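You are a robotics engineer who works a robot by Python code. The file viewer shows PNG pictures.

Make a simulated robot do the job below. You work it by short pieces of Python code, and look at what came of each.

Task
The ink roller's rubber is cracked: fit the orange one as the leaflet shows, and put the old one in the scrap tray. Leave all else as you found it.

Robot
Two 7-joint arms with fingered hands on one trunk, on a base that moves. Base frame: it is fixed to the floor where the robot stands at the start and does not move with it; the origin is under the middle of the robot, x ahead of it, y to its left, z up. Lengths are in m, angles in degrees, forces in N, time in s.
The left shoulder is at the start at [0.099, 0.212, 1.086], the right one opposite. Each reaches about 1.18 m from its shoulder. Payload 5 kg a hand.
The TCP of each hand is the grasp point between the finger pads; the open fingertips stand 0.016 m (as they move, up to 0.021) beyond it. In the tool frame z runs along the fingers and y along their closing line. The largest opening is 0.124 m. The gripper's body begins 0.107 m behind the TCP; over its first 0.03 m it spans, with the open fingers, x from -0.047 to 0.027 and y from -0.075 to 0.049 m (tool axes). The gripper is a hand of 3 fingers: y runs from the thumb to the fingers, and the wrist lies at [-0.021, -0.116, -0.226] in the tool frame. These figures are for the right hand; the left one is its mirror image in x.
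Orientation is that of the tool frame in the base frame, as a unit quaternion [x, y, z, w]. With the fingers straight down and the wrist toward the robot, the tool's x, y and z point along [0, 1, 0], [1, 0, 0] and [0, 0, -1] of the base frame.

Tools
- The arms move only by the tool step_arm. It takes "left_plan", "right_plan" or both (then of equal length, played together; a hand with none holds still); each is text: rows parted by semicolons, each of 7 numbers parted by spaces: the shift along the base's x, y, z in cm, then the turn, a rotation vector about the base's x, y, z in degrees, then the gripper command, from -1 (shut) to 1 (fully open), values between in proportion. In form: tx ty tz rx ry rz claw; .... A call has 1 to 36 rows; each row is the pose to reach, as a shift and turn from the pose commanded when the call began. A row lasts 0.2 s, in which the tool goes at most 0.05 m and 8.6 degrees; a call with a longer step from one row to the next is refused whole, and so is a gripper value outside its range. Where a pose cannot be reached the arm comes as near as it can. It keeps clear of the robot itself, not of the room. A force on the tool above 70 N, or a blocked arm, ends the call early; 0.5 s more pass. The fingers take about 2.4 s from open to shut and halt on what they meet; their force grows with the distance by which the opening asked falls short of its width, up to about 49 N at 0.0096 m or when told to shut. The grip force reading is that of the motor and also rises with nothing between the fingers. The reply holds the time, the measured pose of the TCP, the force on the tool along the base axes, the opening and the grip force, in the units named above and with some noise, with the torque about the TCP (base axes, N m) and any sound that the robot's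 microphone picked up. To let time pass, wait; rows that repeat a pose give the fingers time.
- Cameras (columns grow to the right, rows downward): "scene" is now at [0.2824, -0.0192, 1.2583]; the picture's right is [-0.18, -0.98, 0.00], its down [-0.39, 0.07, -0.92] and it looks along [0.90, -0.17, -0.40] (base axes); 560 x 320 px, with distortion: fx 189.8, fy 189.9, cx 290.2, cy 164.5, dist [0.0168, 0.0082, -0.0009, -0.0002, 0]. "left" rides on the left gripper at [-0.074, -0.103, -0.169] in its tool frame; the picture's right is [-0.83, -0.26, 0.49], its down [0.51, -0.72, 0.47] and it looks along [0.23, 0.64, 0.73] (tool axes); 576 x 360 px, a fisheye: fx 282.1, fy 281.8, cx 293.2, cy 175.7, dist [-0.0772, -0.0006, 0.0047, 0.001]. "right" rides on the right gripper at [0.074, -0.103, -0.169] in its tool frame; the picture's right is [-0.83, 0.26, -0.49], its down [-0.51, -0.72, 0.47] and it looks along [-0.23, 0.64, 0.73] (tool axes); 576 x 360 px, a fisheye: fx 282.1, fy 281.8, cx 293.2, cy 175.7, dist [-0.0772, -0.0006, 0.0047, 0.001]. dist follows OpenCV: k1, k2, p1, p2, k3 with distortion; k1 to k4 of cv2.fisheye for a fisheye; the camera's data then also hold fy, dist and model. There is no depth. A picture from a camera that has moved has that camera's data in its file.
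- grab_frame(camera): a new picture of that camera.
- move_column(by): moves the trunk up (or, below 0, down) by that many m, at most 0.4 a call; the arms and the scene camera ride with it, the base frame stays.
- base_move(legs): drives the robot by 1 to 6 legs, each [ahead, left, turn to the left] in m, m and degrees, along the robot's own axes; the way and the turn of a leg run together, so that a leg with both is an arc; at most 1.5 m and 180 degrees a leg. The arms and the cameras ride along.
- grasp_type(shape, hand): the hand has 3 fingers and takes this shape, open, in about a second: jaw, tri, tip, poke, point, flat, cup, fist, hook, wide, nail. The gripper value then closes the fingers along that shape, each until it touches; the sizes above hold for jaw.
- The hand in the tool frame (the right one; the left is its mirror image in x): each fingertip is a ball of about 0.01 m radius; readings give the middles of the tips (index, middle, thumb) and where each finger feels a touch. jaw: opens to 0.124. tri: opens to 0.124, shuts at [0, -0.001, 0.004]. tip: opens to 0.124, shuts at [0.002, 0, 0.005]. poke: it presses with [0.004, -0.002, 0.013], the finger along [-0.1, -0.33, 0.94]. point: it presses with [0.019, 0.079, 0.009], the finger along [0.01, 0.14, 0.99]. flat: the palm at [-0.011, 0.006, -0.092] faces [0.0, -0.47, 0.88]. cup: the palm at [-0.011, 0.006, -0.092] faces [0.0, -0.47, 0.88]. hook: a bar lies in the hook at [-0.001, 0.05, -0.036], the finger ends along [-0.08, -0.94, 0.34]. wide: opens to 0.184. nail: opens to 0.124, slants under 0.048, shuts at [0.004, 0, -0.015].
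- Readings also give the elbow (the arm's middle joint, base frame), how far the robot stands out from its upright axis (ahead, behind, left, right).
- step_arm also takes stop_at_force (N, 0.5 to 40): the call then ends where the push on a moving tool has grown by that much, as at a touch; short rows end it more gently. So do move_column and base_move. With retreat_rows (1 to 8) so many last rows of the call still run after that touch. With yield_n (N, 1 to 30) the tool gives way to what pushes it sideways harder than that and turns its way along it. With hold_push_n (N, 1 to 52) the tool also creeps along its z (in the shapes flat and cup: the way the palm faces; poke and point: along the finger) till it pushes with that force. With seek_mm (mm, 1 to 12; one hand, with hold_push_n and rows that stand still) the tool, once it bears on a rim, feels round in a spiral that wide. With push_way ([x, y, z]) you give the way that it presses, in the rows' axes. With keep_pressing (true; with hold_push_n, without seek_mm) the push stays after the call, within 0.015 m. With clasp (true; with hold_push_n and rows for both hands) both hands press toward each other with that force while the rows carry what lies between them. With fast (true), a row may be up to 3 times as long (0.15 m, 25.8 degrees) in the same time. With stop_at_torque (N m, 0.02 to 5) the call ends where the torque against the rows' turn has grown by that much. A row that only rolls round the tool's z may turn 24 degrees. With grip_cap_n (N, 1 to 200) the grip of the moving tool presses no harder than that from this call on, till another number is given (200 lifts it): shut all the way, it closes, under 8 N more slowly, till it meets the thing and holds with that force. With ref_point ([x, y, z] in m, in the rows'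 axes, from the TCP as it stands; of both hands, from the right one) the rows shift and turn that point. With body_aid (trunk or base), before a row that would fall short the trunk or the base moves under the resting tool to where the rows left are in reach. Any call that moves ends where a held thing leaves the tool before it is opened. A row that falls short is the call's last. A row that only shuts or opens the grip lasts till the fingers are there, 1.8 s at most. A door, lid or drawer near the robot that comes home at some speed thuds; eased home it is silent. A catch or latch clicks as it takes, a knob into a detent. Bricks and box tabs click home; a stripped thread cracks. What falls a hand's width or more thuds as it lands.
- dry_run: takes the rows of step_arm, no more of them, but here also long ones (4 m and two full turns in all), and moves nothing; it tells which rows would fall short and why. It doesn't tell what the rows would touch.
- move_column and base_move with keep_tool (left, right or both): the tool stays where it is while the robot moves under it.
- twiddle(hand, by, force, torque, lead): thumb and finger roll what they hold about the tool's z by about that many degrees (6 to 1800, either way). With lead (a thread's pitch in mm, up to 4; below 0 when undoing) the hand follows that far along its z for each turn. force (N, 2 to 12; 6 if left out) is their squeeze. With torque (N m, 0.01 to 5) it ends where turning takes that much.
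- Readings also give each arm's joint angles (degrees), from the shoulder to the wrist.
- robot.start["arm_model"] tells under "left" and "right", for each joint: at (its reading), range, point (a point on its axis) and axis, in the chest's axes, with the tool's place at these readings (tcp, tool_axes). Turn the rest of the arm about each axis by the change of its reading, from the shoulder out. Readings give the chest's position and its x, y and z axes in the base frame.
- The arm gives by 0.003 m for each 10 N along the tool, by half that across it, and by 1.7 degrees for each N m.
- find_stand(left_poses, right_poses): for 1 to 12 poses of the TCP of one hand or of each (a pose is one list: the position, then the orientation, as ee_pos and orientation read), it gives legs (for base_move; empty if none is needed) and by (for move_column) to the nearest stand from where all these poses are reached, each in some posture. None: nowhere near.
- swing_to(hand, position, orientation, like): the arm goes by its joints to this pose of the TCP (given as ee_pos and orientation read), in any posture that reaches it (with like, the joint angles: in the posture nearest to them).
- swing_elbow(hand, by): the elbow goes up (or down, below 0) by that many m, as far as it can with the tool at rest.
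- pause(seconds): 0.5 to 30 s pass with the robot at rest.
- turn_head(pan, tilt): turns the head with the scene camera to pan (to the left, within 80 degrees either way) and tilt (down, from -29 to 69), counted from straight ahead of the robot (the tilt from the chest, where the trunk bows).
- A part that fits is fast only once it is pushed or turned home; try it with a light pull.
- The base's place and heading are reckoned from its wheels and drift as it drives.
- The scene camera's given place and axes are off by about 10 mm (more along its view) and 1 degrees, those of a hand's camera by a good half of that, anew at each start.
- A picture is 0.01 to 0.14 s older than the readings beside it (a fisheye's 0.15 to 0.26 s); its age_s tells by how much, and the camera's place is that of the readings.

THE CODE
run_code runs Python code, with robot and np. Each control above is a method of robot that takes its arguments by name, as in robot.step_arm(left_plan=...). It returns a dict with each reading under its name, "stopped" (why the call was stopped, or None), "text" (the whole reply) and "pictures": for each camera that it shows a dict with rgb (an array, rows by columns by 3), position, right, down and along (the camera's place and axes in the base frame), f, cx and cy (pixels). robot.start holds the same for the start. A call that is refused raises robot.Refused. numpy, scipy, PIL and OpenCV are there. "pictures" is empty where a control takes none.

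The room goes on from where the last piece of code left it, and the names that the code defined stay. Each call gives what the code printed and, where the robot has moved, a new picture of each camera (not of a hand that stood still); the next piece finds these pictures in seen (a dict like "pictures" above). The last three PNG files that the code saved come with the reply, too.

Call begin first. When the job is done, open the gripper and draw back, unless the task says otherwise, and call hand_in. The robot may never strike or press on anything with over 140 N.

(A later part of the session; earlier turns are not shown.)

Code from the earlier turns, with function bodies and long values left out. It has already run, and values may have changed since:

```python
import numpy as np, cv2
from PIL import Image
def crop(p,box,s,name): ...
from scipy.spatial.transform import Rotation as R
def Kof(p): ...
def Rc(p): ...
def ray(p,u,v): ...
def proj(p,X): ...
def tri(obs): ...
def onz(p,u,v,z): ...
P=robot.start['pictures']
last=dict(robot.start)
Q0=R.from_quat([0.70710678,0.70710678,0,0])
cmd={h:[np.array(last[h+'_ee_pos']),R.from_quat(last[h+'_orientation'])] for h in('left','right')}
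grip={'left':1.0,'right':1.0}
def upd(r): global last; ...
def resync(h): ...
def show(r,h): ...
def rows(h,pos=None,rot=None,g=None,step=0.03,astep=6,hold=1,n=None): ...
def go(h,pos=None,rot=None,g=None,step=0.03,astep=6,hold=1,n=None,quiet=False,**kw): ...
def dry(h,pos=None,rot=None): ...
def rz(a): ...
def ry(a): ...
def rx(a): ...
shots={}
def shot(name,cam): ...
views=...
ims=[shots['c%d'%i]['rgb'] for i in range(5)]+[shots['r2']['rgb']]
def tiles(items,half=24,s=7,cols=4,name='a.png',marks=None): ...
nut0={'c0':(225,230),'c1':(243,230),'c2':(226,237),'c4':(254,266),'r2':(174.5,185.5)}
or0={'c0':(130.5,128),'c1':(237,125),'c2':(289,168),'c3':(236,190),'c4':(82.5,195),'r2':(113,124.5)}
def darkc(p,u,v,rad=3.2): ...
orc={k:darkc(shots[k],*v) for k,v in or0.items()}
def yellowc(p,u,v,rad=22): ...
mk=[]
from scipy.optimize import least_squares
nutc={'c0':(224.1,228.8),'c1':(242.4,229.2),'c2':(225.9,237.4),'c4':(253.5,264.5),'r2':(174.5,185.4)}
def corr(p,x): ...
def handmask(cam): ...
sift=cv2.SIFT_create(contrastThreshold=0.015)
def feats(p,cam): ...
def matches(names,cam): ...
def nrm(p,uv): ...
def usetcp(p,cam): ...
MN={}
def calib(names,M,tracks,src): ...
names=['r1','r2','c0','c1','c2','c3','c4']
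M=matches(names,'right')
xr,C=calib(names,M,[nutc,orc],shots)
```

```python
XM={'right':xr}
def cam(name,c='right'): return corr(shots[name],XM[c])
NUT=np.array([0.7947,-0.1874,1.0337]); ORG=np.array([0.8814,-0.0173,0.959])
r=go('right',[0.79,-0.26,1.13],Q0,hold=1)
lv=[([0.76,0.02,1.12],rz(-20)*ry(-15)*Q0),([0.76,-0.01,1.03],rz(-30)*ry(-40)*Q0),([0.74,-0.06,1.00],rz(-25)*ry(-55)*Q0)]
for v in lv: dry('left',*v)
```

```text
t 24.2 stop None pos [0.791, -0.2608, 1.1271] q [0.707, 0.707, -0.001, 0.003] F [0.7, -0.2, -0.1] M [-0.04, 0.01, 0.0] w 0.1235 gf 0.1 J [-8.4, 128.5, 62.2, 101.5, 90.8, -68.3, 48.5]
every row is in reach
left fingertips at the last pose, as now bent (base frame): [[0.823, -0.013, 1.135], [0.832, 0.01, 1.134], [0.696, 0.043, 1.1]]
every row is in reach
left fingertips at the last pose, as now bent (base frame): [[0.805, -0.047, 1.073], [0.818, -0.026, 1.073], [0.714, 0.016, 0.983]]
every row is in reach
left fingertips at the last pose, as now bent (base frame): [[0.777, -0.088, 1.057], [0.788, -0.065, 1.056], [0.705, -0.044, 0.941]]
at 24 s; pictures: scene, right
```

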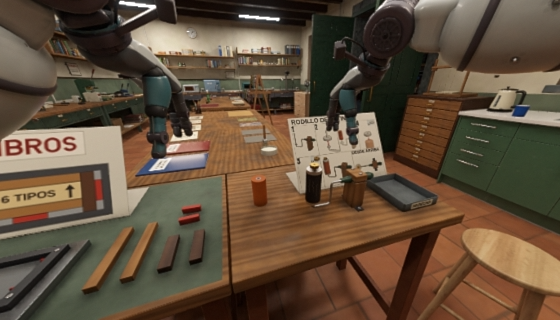

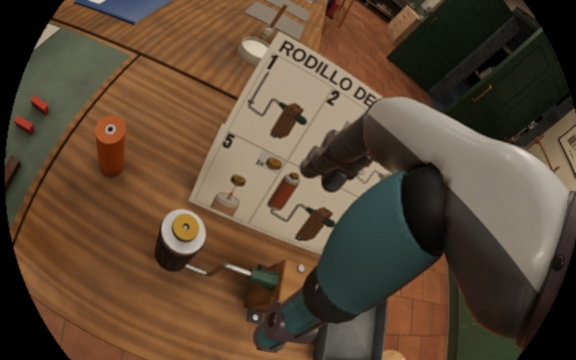

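```python
upd(robot.pause(seconds=0.5)); shot('l0','left')
for i,v in enumerate(lv[:2]):
    r=go('left',*v,hold=4); print(r['left_elbow'])
    upd(robot.pause(seconds=0.6)); shot('l%d'%(i+1),'left')
```

```text
t 26.5 stop None pos [0.7589, 0.0181, 1.1218] q [0.813, 0.567, 0.076, 0.108] F [0.3, 0.1, 0.7] M [-0.02, -0.01, -0.04] w 0.1235 gf 0.1 J [123.0, 35.4, -56.4, 113.3, 57.9, -88.1, 48.5]
[0.5065, 0.4653, 1.0823]
t 29.0 stop None pos [0.7621, -0.0093, 1.033] q [0.814, 0.47, 0.171, 0.296] F [-0.4, 0.8, 0.9] M [-0.02, 0.03, 0.02] w 0.1235 gf 0.0 J [103.1, 42.6, -56.6, 126.1, 28.9, -59.3, 52.1]
[0.4514, 0.5142, 0.9584]
at 30 s; pictures: scene, left
```

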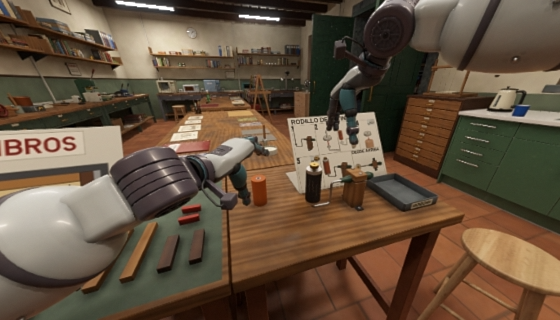

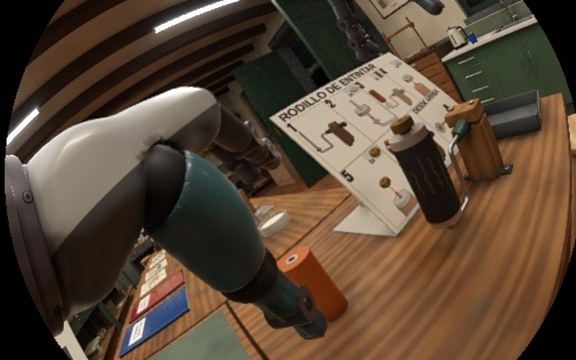

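```python
r=upd(robot.swing_elbow(hand='left',by=0.12)); show(r,'left'); print(r['left_elbow'])
upd(robot.pause(seconds=0.6)); shot('l3','left')
it=[];
for n in['l0','l1','l2','l3']:
    for X in(NUT,ORG): it.append((shots[n],*proj(shots[n],X)[0]))
tiles(it)
crop(shots['l3'],(360,95,500,245),8,'b.png')
```

```text
t 31.2 stop None pos [0.7623, -0.0093, 1.0326] q [0.813, 0.471, 0.171, 0.296] F [0.9, -0.7, -0.1] M [0.0, -0.01, -0.05] w 0.1235 gf 0.0 J [121.5, 48.1, -78.8, 126.1, 25.7, -52.1, 68.8]
[0.4447, 0.5422, 1.0703]
at 32 s; pictures: scene, a.png, b.png
```

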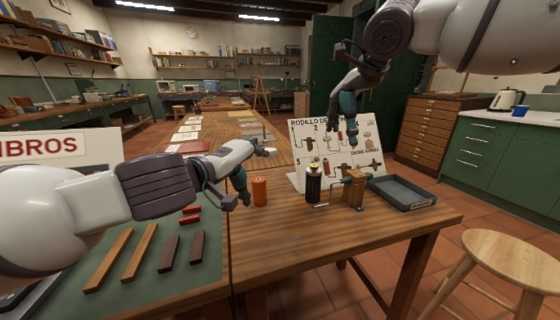

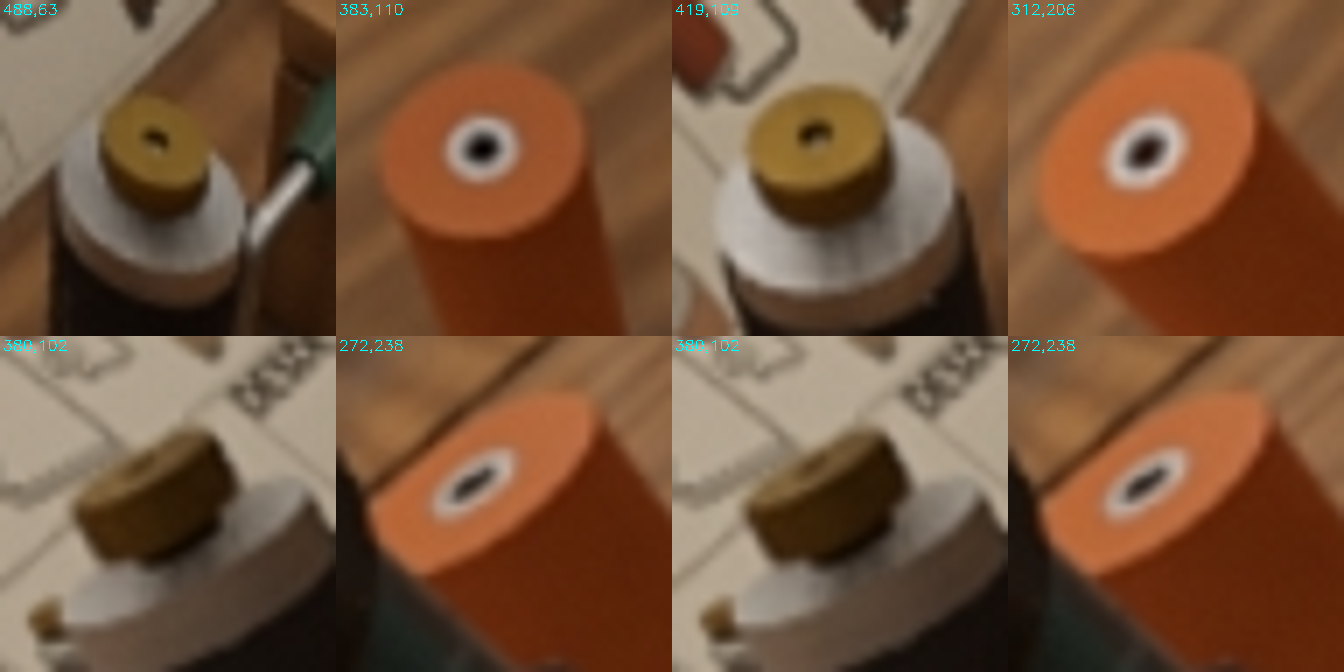

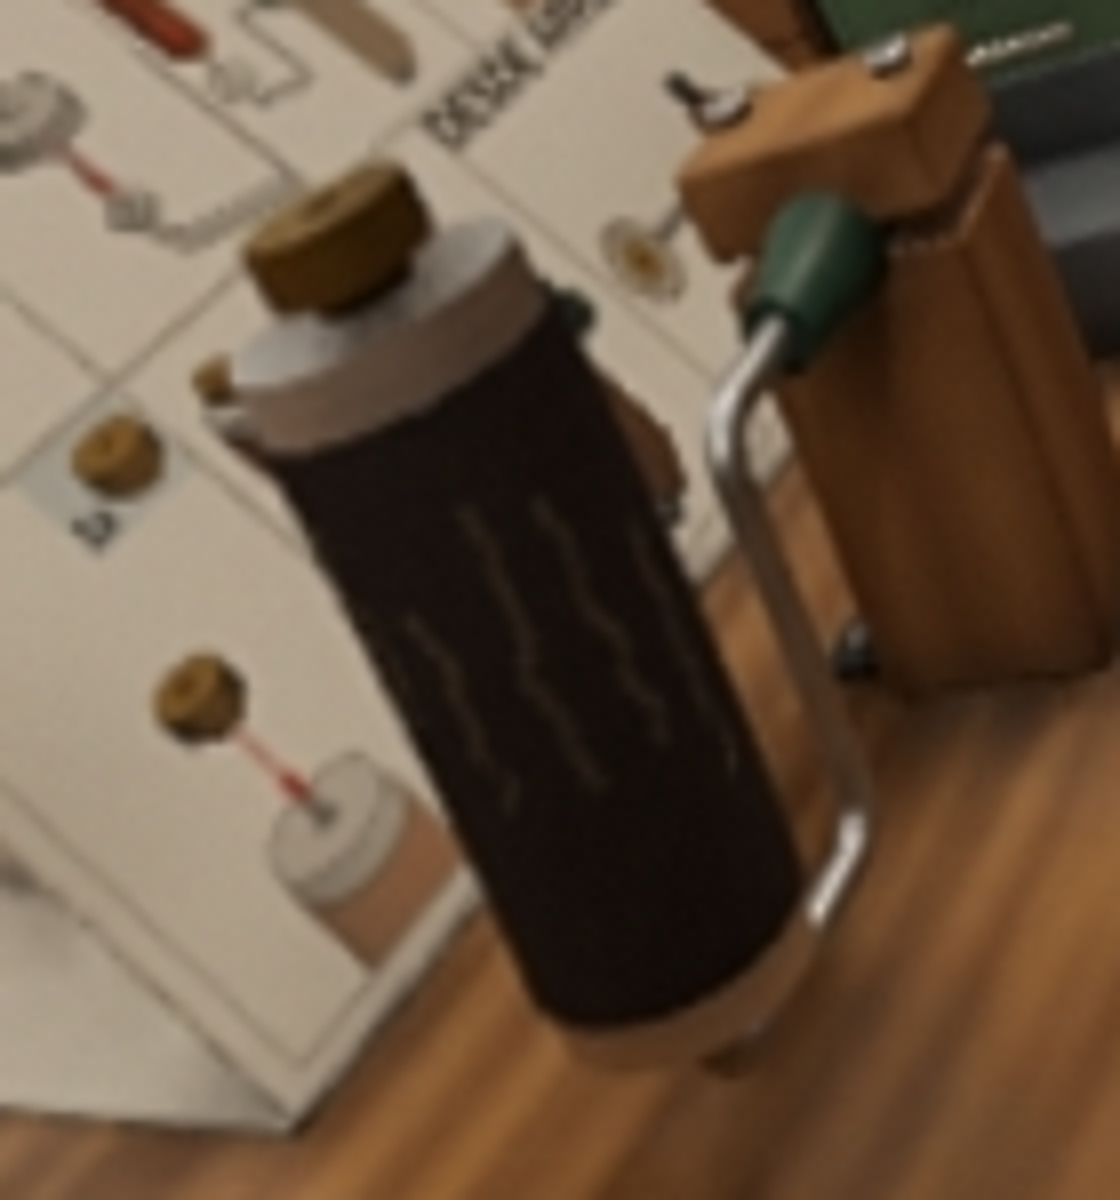

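```python
def tp(x,y,col,row,u0,v0,s=7,w=336): return ((x-col*w)/s-.5+u0,(y-row*w)/s-.5+v0)
ln={'l0':tp(155,139,0,0,488,63),'l1':tp(815,136,2,0,419,109),'l2':tp(145,467,0,1,380,102),'l3':tp(816,467,2,1,380,102)}
lo={'l0':tp(482,148,1,0,383,110),'l1':tp(1146,152,3,0,312,206),'l2':tp(474,484,1,1,272,238),'l3':tp(1146,484,3,1,272,238)}
def f(x):
    o=[x[:3]/0.006,x[3:]/0.01]
    for T,X in((ln,NUT),(lo,ORG)):
        for k,v in T.items(): o.append((proj(corr(shots[k],x),X)[0]-v)/0.6)
    return np.concatenate(o)
s=least_squares(f,np.zeros(6),x_scale=.001);print(s.x,s.fun[6:]*.6);XM['left']=s.x
def circ(c,r,n=48):
    a=np.linspace(0,2*np.pi,n,endpoint=False);return np.array(c)+np.c_[r*np.cos(a),r*np.sin(a),0*a]
def overlay(p,cs,center,half=40,s=10):
    u,v=proj(p,center)[0];u0,v0=int(u)-half,int(v)-half
    im=np.array(Image.fromarray(p['rgb']).crop((u0,v0,u0+2*half,v0+2*half)).resize((2*half*s,2*half*s),Image.BICUBIC))
    im=(255*(im/255.)**0.7).astype(np.uint8)
    for c,r in cs:
        for m in proj(p,circ(c,r,32)): cv2.circle(im,(int((m[0]-u0+.5)*s),int((m[1]-v0+.5)*s)),1,(0,255,0),-1)
    return im
Z=np.array([0,0,1.])
cs=[(NUT,.012),(NUT-Z*.009,.012),(NUT-Z*.014,.020),(NUT-Z*.024,.020),(NUT-Z*.124,.021),(NUT-Z*.134,.020)]
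a=overlay(cam('l3','left'),cs,NUT-Z*.06,70,7); b=overlay(C['r2'],cs,NUT-Z*.05,70,7)
Image.fromarray(np.hstack([a,b])).save('a.png')
a=overlay(C['c4'],cs[:4],NUT,35,10);b=overlay(C['c3'],[(ORG,.021),(ORG-Z*.1,.021),(ORG,.003)],ORG-Z*.04,35,10)
Image.fromarray(np.hstack([a,b])).save('b.png')
```

```text
[ 0.0047  0.0043  0.0032 -0.002   0.0051  0.002 ] [-0.1874 -0.0116  0.4132  0.0843 -0.2107  0.1371  0.015   0.064  -0.0538
 -0.1972  0.1902  0.2146 -0.0856 -0.1152 -0.0322 -0.1535]
at 32 s; pictures: a.png, b.png
```

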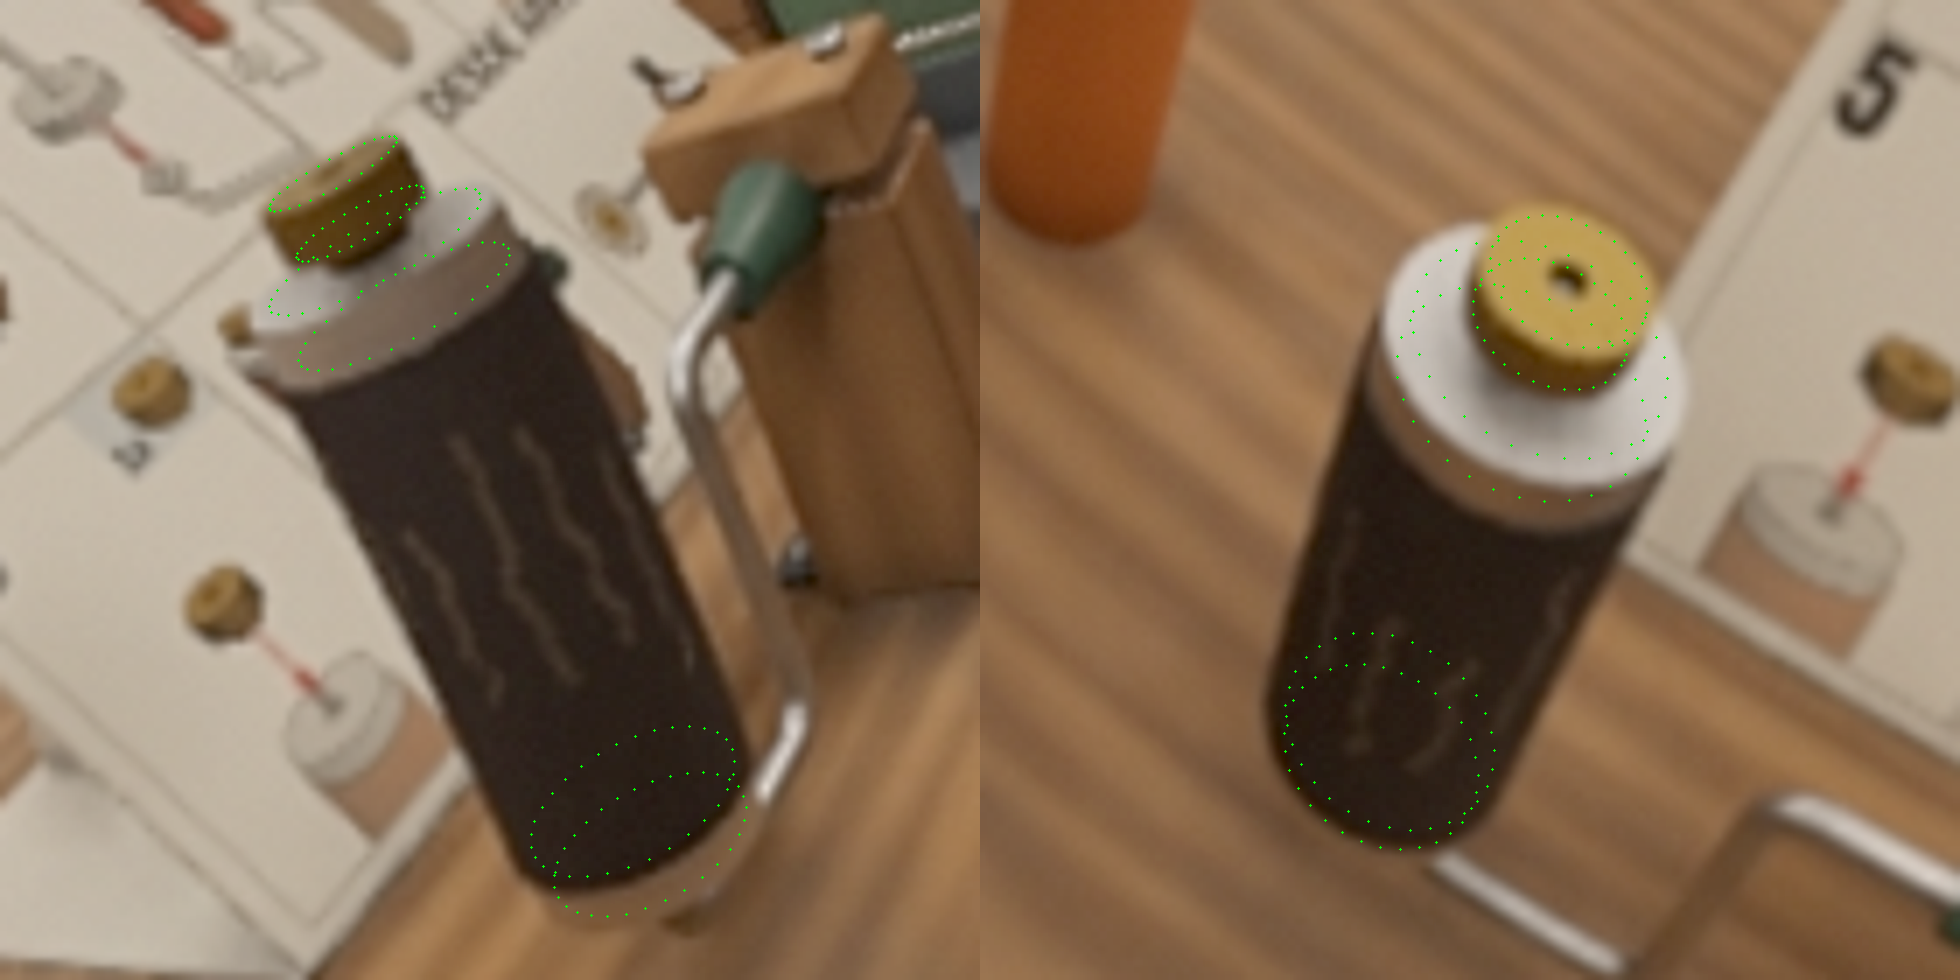

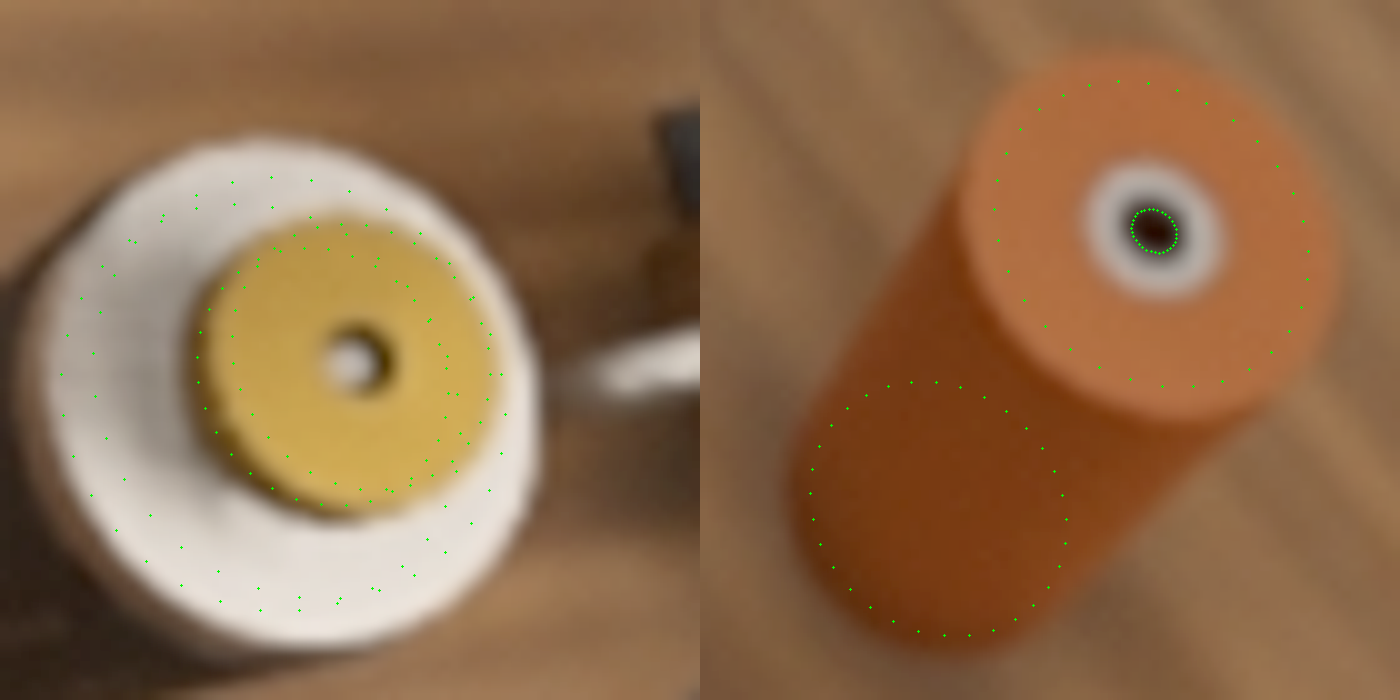

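```python
QY=rz(40)*Q0
r=upd(robot.grasp_type(shape='tip',hand='right'));print(r['right_fingertips'])
r=go('right',[NUT[0],NUT[1],1.075],QY,g=-0.25,hold=6);print(r['right_fingertips'])
r=upd(robot.pause(seconds=0.6));show(r,'right');print(r['right_fingertips'])
def tips(r,h='right'):
    return np.array(r[h+'_ee_pos'])+R.from_quat(r[h+'_orientation']).apply(np.array(r[h+'_fingertips']))
print(tips(r))
```

```text
[[0.0, 0.0703, 0.0032], [-0.0138, -0.0041, -0.0512], [-0.0001, -0.0719, 0.0022]]
t 35.6 stop None pos [0.7949, -0.189, 1.0742] q [0.423, 0.906, -0.002, -0.001] F [0.7, -0.5, -0.1] M [0.04, -0.01, -0.02] w 0.0454 gf 0.0 J [-20.3, 129.3, 69.9, 97.7, 108.5, -57.1, 4.7]
[[0.001, 0.0331, 0.005], [-0.0131, -0.0038, -0.0567], [-0.0003, -0.0344, 0.0037]]
t 36.2 stop None pos [0.795, -0.189, 1.0741] q [0.423, 0.906, -0.002, -0.001] F [1.0, -0.9, -0.3] M [-0.01, -0.01, 0.0] w 0.0454 gf 0.0 J [-20.3, 129.3, 69.9, 97.7, 108.5, -57.1, 4.7]
[[0.001, 0.0331, 0.005], [-0.0131, -0.0038, -0.0567], [-0.0003, -0.0344, 0.0037]]
[[ 0.8197 -0.167   1.069 ]
 [ 0.8007 -0.2013  1.1308]
 [ 0.7688 -0.2113  1.0706]]
at 36 s; pictures: scene, right
```

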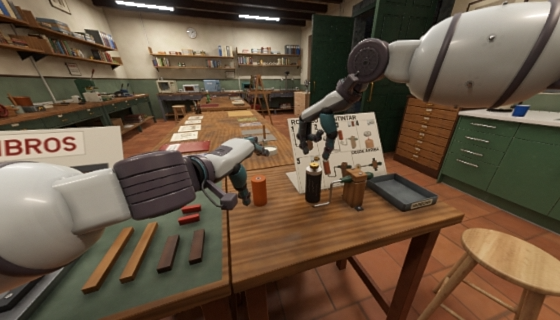

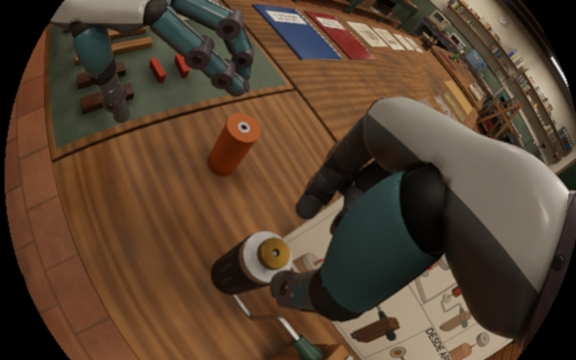

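```python
def to(pos=None,rot=None,h='right',tol=0.0005,tries=2,**kw):
    resync(h)
    pos=cmd[h][0].copy() if pos is None else np.array(pos,float); rot=cmd[h][1] if rot is None else rot
    kw.setdefault('hold',3)
    r=go(h,pos,rot,quiet=True,**kw)
    for i in range(tries):
        if r['stopped']: break
        e=pos-np.array(r[h+'_ee_pos']); a=np.degrees((rot*R.from_quat(r[h+'_orientation']).inv()).magnitude())
        if np.linalg.norm(e)<tol and a<0.4: break
        if np.linalg.norm(e)>0.008: print('FAR',e);break
        resync(h); k2={k:v for k,v in kw.items() if k in('stop_at_force',)}
        r=go(h,pos,rot,quiet=True,hold=3,**k2)
    show(r,h); return r
def both(center,cs=(),name='a.png',half=45,s=9,marktips=True,tag='x'):
    upd(robot.pause(seconds=0.5)); out=[]
    for c in('left','right'):
        shot(tag+c,c); p=cam(tag+c,c); L=list(cs)
        if marktips: L+=[(t,0.0005) for t in tips(last)]
        out.append(overlay(p,L,center,half,s))
    Image.fromarray(np.hstack(out)).save(name)
to([NUT[0],NUT[1],1.055],QY)
to([NUT[0],NUT[1],1.0355],QY,stop_at_force=4)
both(NUT,[(NUT,.013)]); print(tips(last))
```

```text
t 38.9 stop None pos [0.7947, -0.185, 1.0561] q [0.423, 0.906, -0.002, -0.001] F [0.3, 0.7, 0.0] M [0.01, -0.01, 0.02] w 0.0454 gf 0.1 J [-21.9, 129.0, 70.2, 98.7, 106.8, -56.0, 5.7]
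t 42.5 stop None pos [0.7938, -0.1866, 1.0355] q [0.423, 0.906, -0.001, -0.001] F [-1.1, -1.0, 0.4] M [0.01, 0.04, -0.04] w 0.0454 gf 0.0 J [-22.7, 128.6, 69.1, 99.5, 105.7, -54.3, 5.9]
[[ 0.8185 -0.1646  1.0304]
 [ 0.7994 -0.199   1.0922]
 [ 0.7676 -0.2089  1.0319]]
at 43 s; pictures: scene, right, a.png
```

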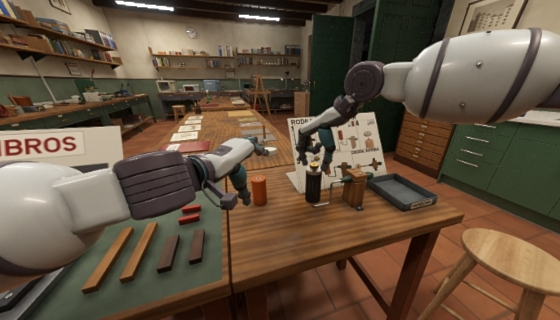

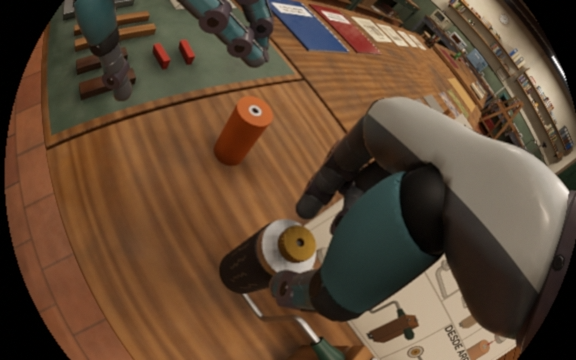

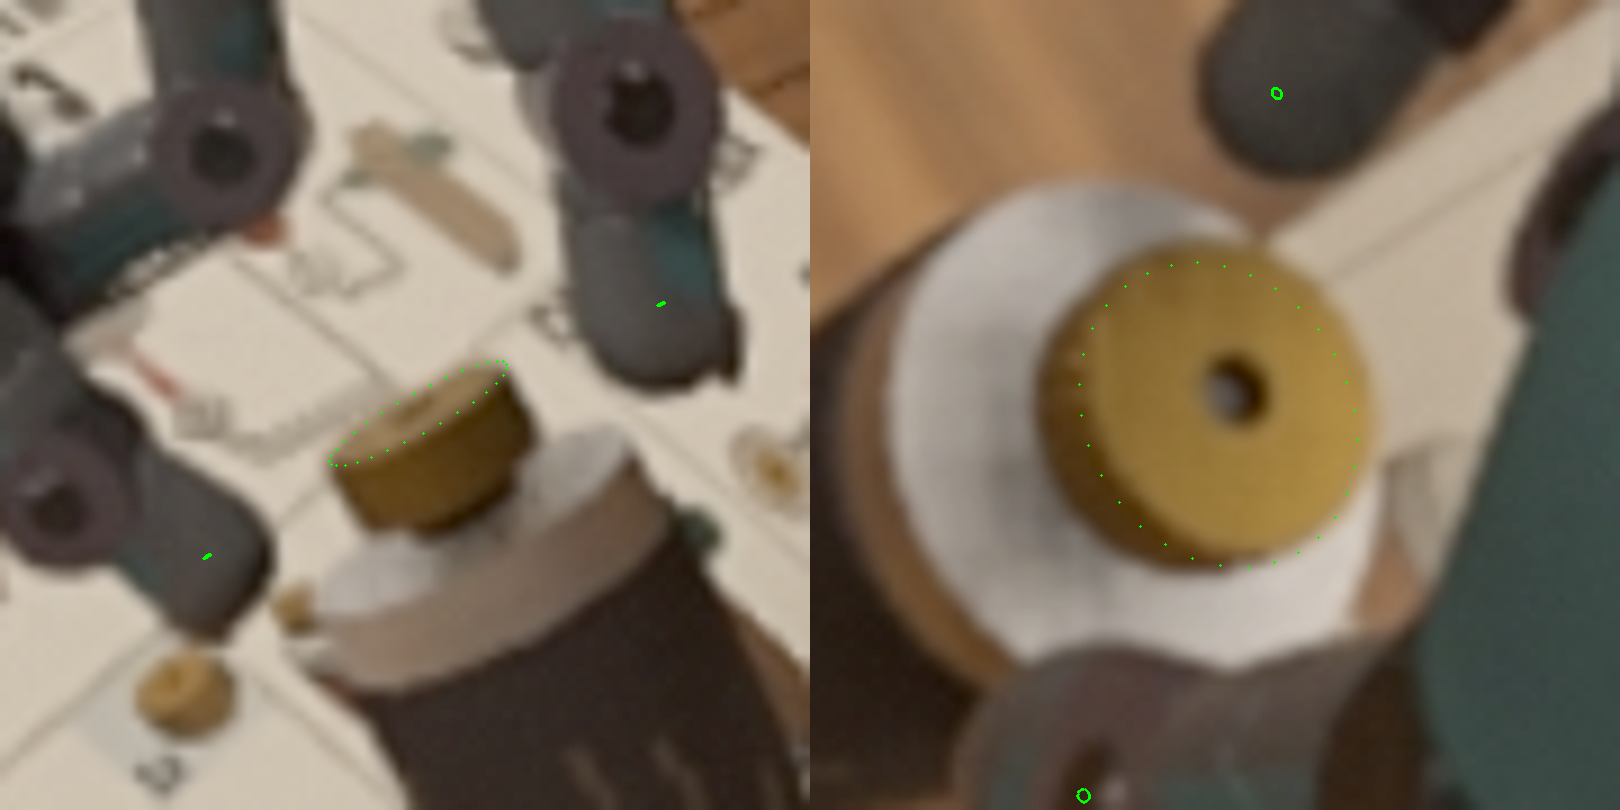

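```python
for i in range(3):
    r=upd(robot.pause(seconds=1.0));print(r['right_ee_pos'],r['right_contact_force'],r['right_moment'])
def rel(d=(0,0,0),rv=(0,0,0),g=None,n=None,hold=2,h='right',quiet=False,step=0.02,**kw):
    d=np.array(d,float);rv=np.array(rv,float);g=grip[h] if g is None else g
    if n is None: n=max(1,int(np.ceil(np.linalg.norm(d)/step)),int(np.ceil(np.linalg.norm(rv)/6)))
    L=[list(d*100*i/n)+list(rv*i/n)+[g] for i in range(1,n+1)];L+=[L[-1]]*hold
    r=upd(robot.step_arm(**{h+'_plan':';'.join(' '.join('%.4f'%x for x in l) for l in L)},**kw));grip[h]=g;resync(h)
    if not quiet: show(r,h)
    return r
r=rel((0.0012,0.0,0),hold=3)
r=rel(g=-1,hold=6,grip_cap_n=6)
print(r['text'])
both(NUT,[(NUT,.013)]); print(tips(last))
```

```text
[0.7938, -0.1866, 1.0355] [0.2, -0.3, -0.7] [0.01, -0.01, 0.0]
[0.7938, -0.1866, 1.0355] [-0.4, 0.8, 0.2] [-0.02, 0.0, -0.03]
[0.7938, -0.1866, 1.0355] [0.8, -1.1, -0.7] [-0.02, 0.0, 0.03]
t 46.9 stop None pos [0.7968, -0.1862, 1.0374] q [0.423, 0.906, -0.001, -0.001] F [-0.7, -1.0, -0.1] M [-0.01, -0.02, -0.01] w 0.0454 gf 0.1 J [-22.7, 128.8, 69.2, 99.3, 105.8, -54.3, 5.8]
t 49.5 stop None pos [0.797, -0.1867, 1.0371] q [0.423, 0.906, -0.001, -0.001] F [-0.8, 1.4, 0.4] M [0.01, 0.0, -0.05] w 0.0212 gf 6.2 J [-22.7, 128.8, 69.1, 99.3, 105.8, -54.3, 5.8]
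t: 49.5
left_ee_pos: [0.7621, -0.0094, 1.033]
left_orientation: [0.814, 0.47, 0.171, 0.296]
left_contact_force: [0.1, -0.1, -0.8]
left_mean force: [-0.07, -0.08, -0.05]
left_moment: [0.02, -0.01, 0.02]
left_gripper_width: 0.1235
left_grasp_force: 0.1
left_shape: jaw
left_fingertips: [[-0.0091, 0.0707, 0.0045], [0.0158, 0.0714, 0.006], [0.0003, -0.072, 0.0027]]
left_joint angles: [122.7, 48.2, -79.6, 126.1, 26.0, -51.9, 69.3]
left_elbow: [0.4432, 0.5449, 1.0707]
right_ee_pos: [0.797, -0.1867, 1.0371]
right_orientation: [0.423, 0.906, -0.001, -0.001]
right_contact_force: [-0.8, 1.4, 0.4]
right_mean force: [0.15, 0.21, 0.06]
right_moment: [0.01, 0.0, -0.05]
right_gripper_width: 0.0212
right_grasp_force: 6.2
right_shape: tip
right_fingertips: [[0.0019, 0.0186, 0.0043], [-0.0132, -0.0029, -0.0695], [0.0003, -0.0218, 0.0023]]
right_touch: [[0.0029, 0.0135, 0.0066], -, [-0.0014, -0.0142, 0.0038]]
right_joint angles: [-22.7, 128.8, 69.1, 99.3, 105.8, -54.3, 5.8]
right_elbow: [0.3835, -0.5662, 1.243]
right joints allow a turn about the tool's z of: [110.0, -90.0]
trunk travel left (down, up): [-0.275, 0.288]
robot x, y, heading: [-0.001, -0.0013, 0.2]
stands out: [0.855, 0.297, 0.627, 0.655]
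chest position: [0.0823, 0.0, 1.0979]
chest axes: [[0.807, 0.0, -0.5906], [0.0, 1.0, -0.0001], [0.5906, 0.0001, 0.807]]
head pan, tilt: [-10.4, 23.5]
[[ 0.81   -0.1733  1.0328]
 [ 0.8034 -0.1986  1.1066]
 [ 0.7801 -0.2005  1.0349]]
at 50 s; pictures: scene, right, a.png
```

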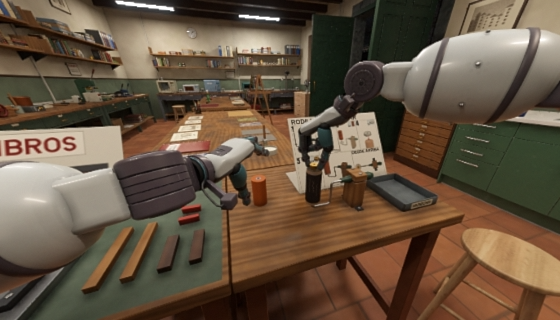

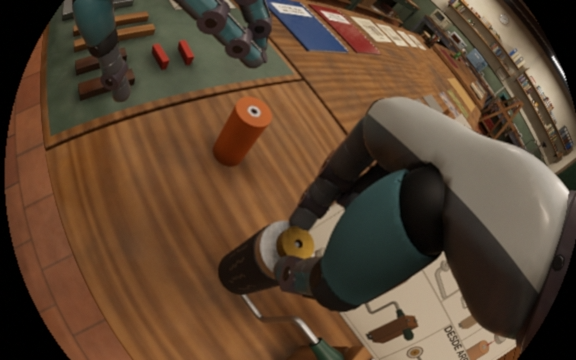

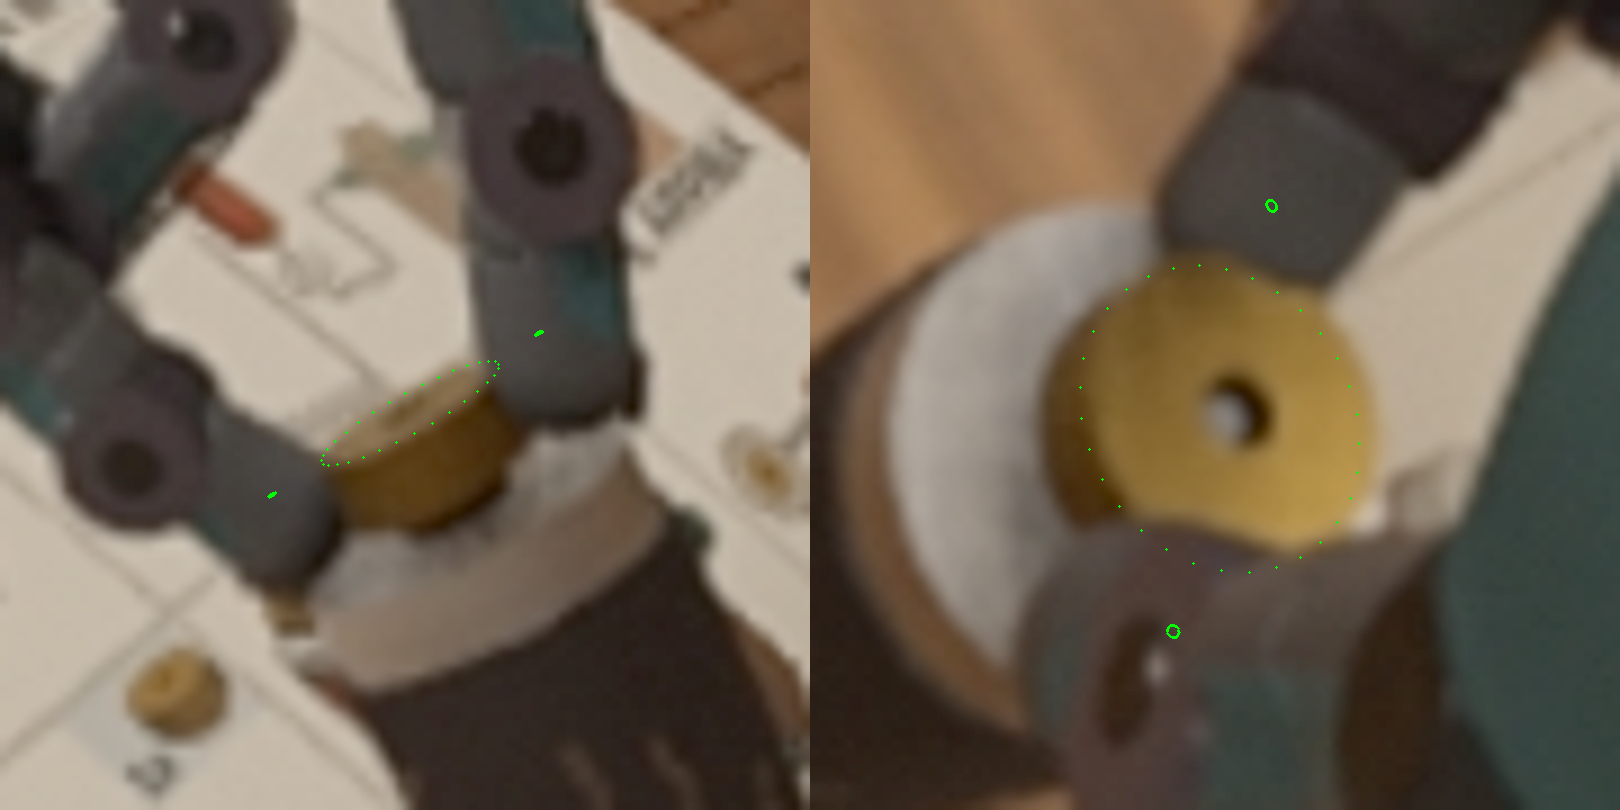

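```python
r=rel(g=-0.35,hold=3)
r=rel((-0.0005,0,-0.0028),hold=3)
r=rel(g=-1,hold=6,grip_cap_n=10);print(r['right_touch'],r['right_fingertips'],r['right_mean force'])
both(NUT,[(NUT,.013)]); print(tips(last))
G_NUT=np.array(last['right_ee_pos'])
r=rel((0,0,0.002),n=4,hold=4,stop_at_force=4);print(r.get('right_mean force'),r['right_touch'])
both(NUT,[(NUT,.013)],name='b.png',tag='y')
```

```text
t 52.2 stop None pos [0.7966, -0.1863, 1.0368] q [0.423, 0.906, -0.001, -0.001] F [0.2, 0.5, -1.5] M [0.01, 0.01, 0.01] w 0.0375 gf 0.0 J [-22.7, 128.8, 69.2, 99.3, 105.9, -54.4, 5.7]
t 53.1 stop None pos [0.7959, -0.1869, 1.0334] q [0.423, 0.906, -0.001, -0.001] F [0.2, 0.3, -1.2] M [0.01, -0.01, 0.02] w 0.0375 gf 0.1 J [-22.9, 128.7, 69.0, 99.4, 105.7, -54.1, 5.8]
t 55.1 stop None pos [0.7974, -0.1867, 1.0339] q [0.423, 0.906, 0.0, 0.0] F [1.9, 0.1, 2.2] M [0.05, -0.09, -0.06] w 0.0181 gf 9.9 J [-22.8, 128.7, 69.0, 99.5, 105.6, -53.9, 6.0]
[[0.0033, 0.0135, 0.0087], None, [-0.0007, -0.0145, 0.0036]] [[0.0021, 0.0182, 0.0058], [-0.0116, -0.0042, -0.0693], [-0.0004, -0.022, 0.0039]] [1.11, 0.58, 1.99]
[[ 0.81   -0.1734  1.0281]
 [ 0.8018 -0.199   1.1051]
 [ 0.7808 -0.2011  1.03  ]]
t 57.4 stop None pos [0.7982, -0.186, 1.0353] q [0.423, 0.906, -0.001, 0.0] F [-0.6, 0.5, -0.1] M [0.0, 0.0, -0.03] w 0.0178 gf 10.0 J [-22.8, 128.9, 69.0, 99.2, 105.8, -54.1, 5.8]
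[-1.53, 1.15, -0.53] [[0.0039, 0.0125, 0.0082], None, [-0.001, -0.0161, 0.0035]]
at 58 s; pictures: scene, right, a.png, b.png
```

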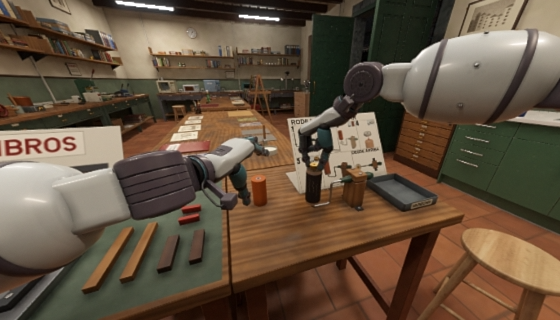

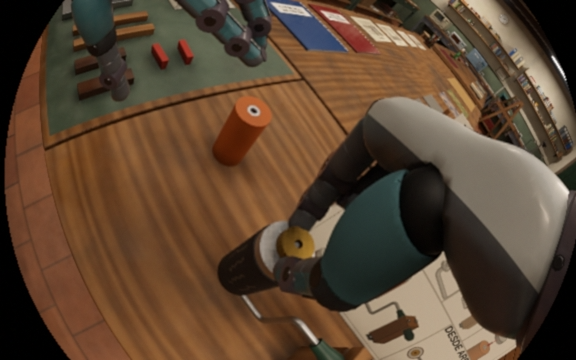

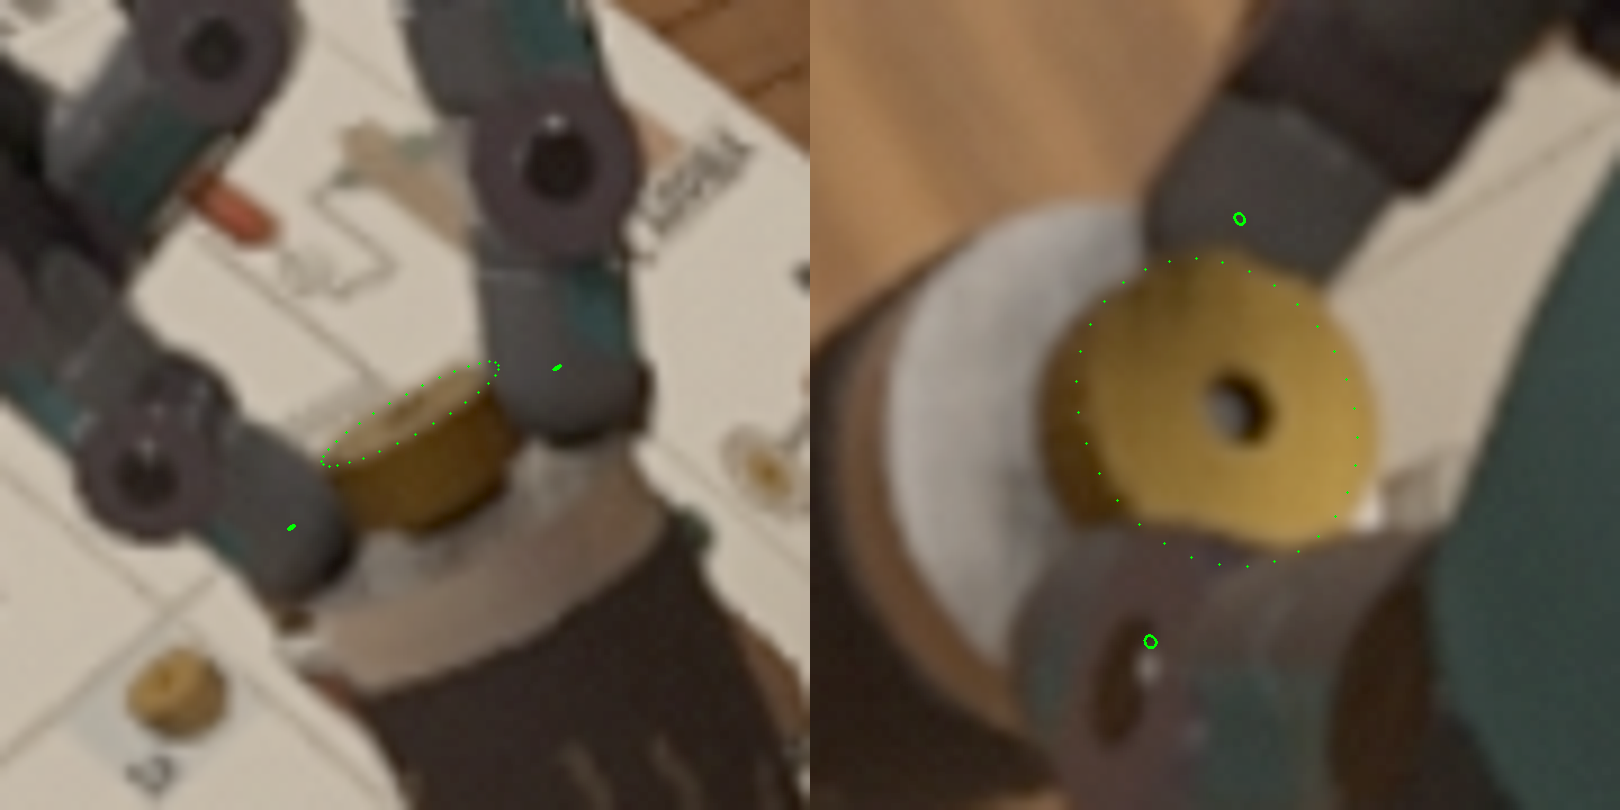

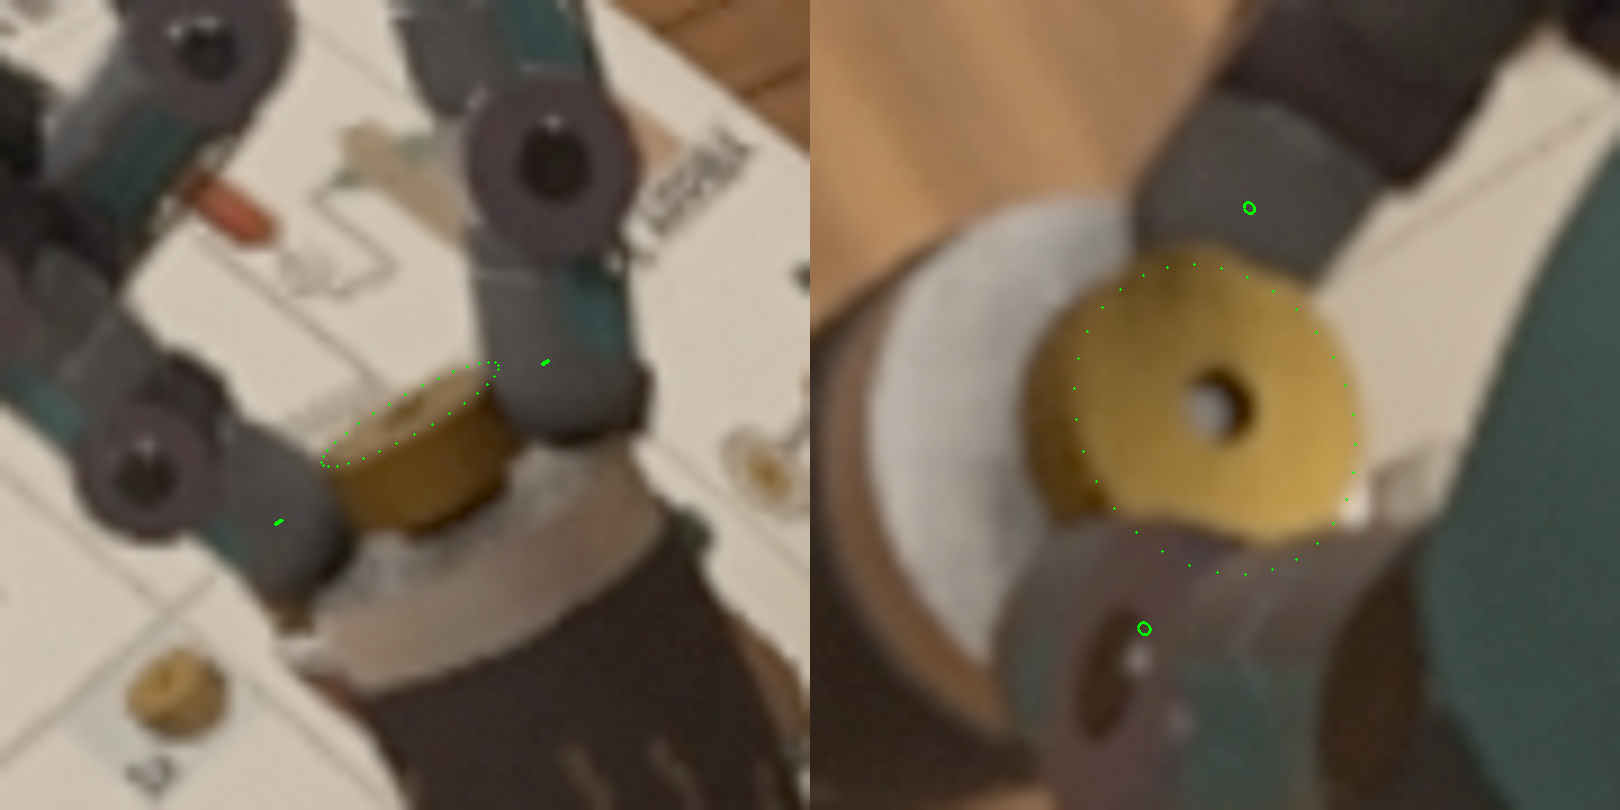

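```python
r=rel((0,0,0.003),n=6,hold=4,stop_at_force=4);print(r.get('right_mean force'),r['right_touch'])
both(NUT,[(NUT,.013)],name='b.png',tag='y');print(last['right_mean force'])
```

```text
t 59.6 stop stopped in row 6 (right hand): the force on the tool changed by as much as was asked; the commanded pose now lies on the row's line, as far along as the tool got pos [0.7981, -0.186, 1.0354] q [0.423, 0.906, -0.001, -0.001] F [-1.0, 0.6, -2.4] M [0.01, -0.03, -0.09] w 0.0182 gf 10.6 J [-22.7, 128.9, 68.9, 99.3, 105.8, -54.0, 5.9]
None [[0.0026, 0.0126, 0.0068], None, [-0.001, -0.0149, 0.0042]]
[-1.0, 0.7, -1.88]
at 60 s; pictures: scene, b.png
```

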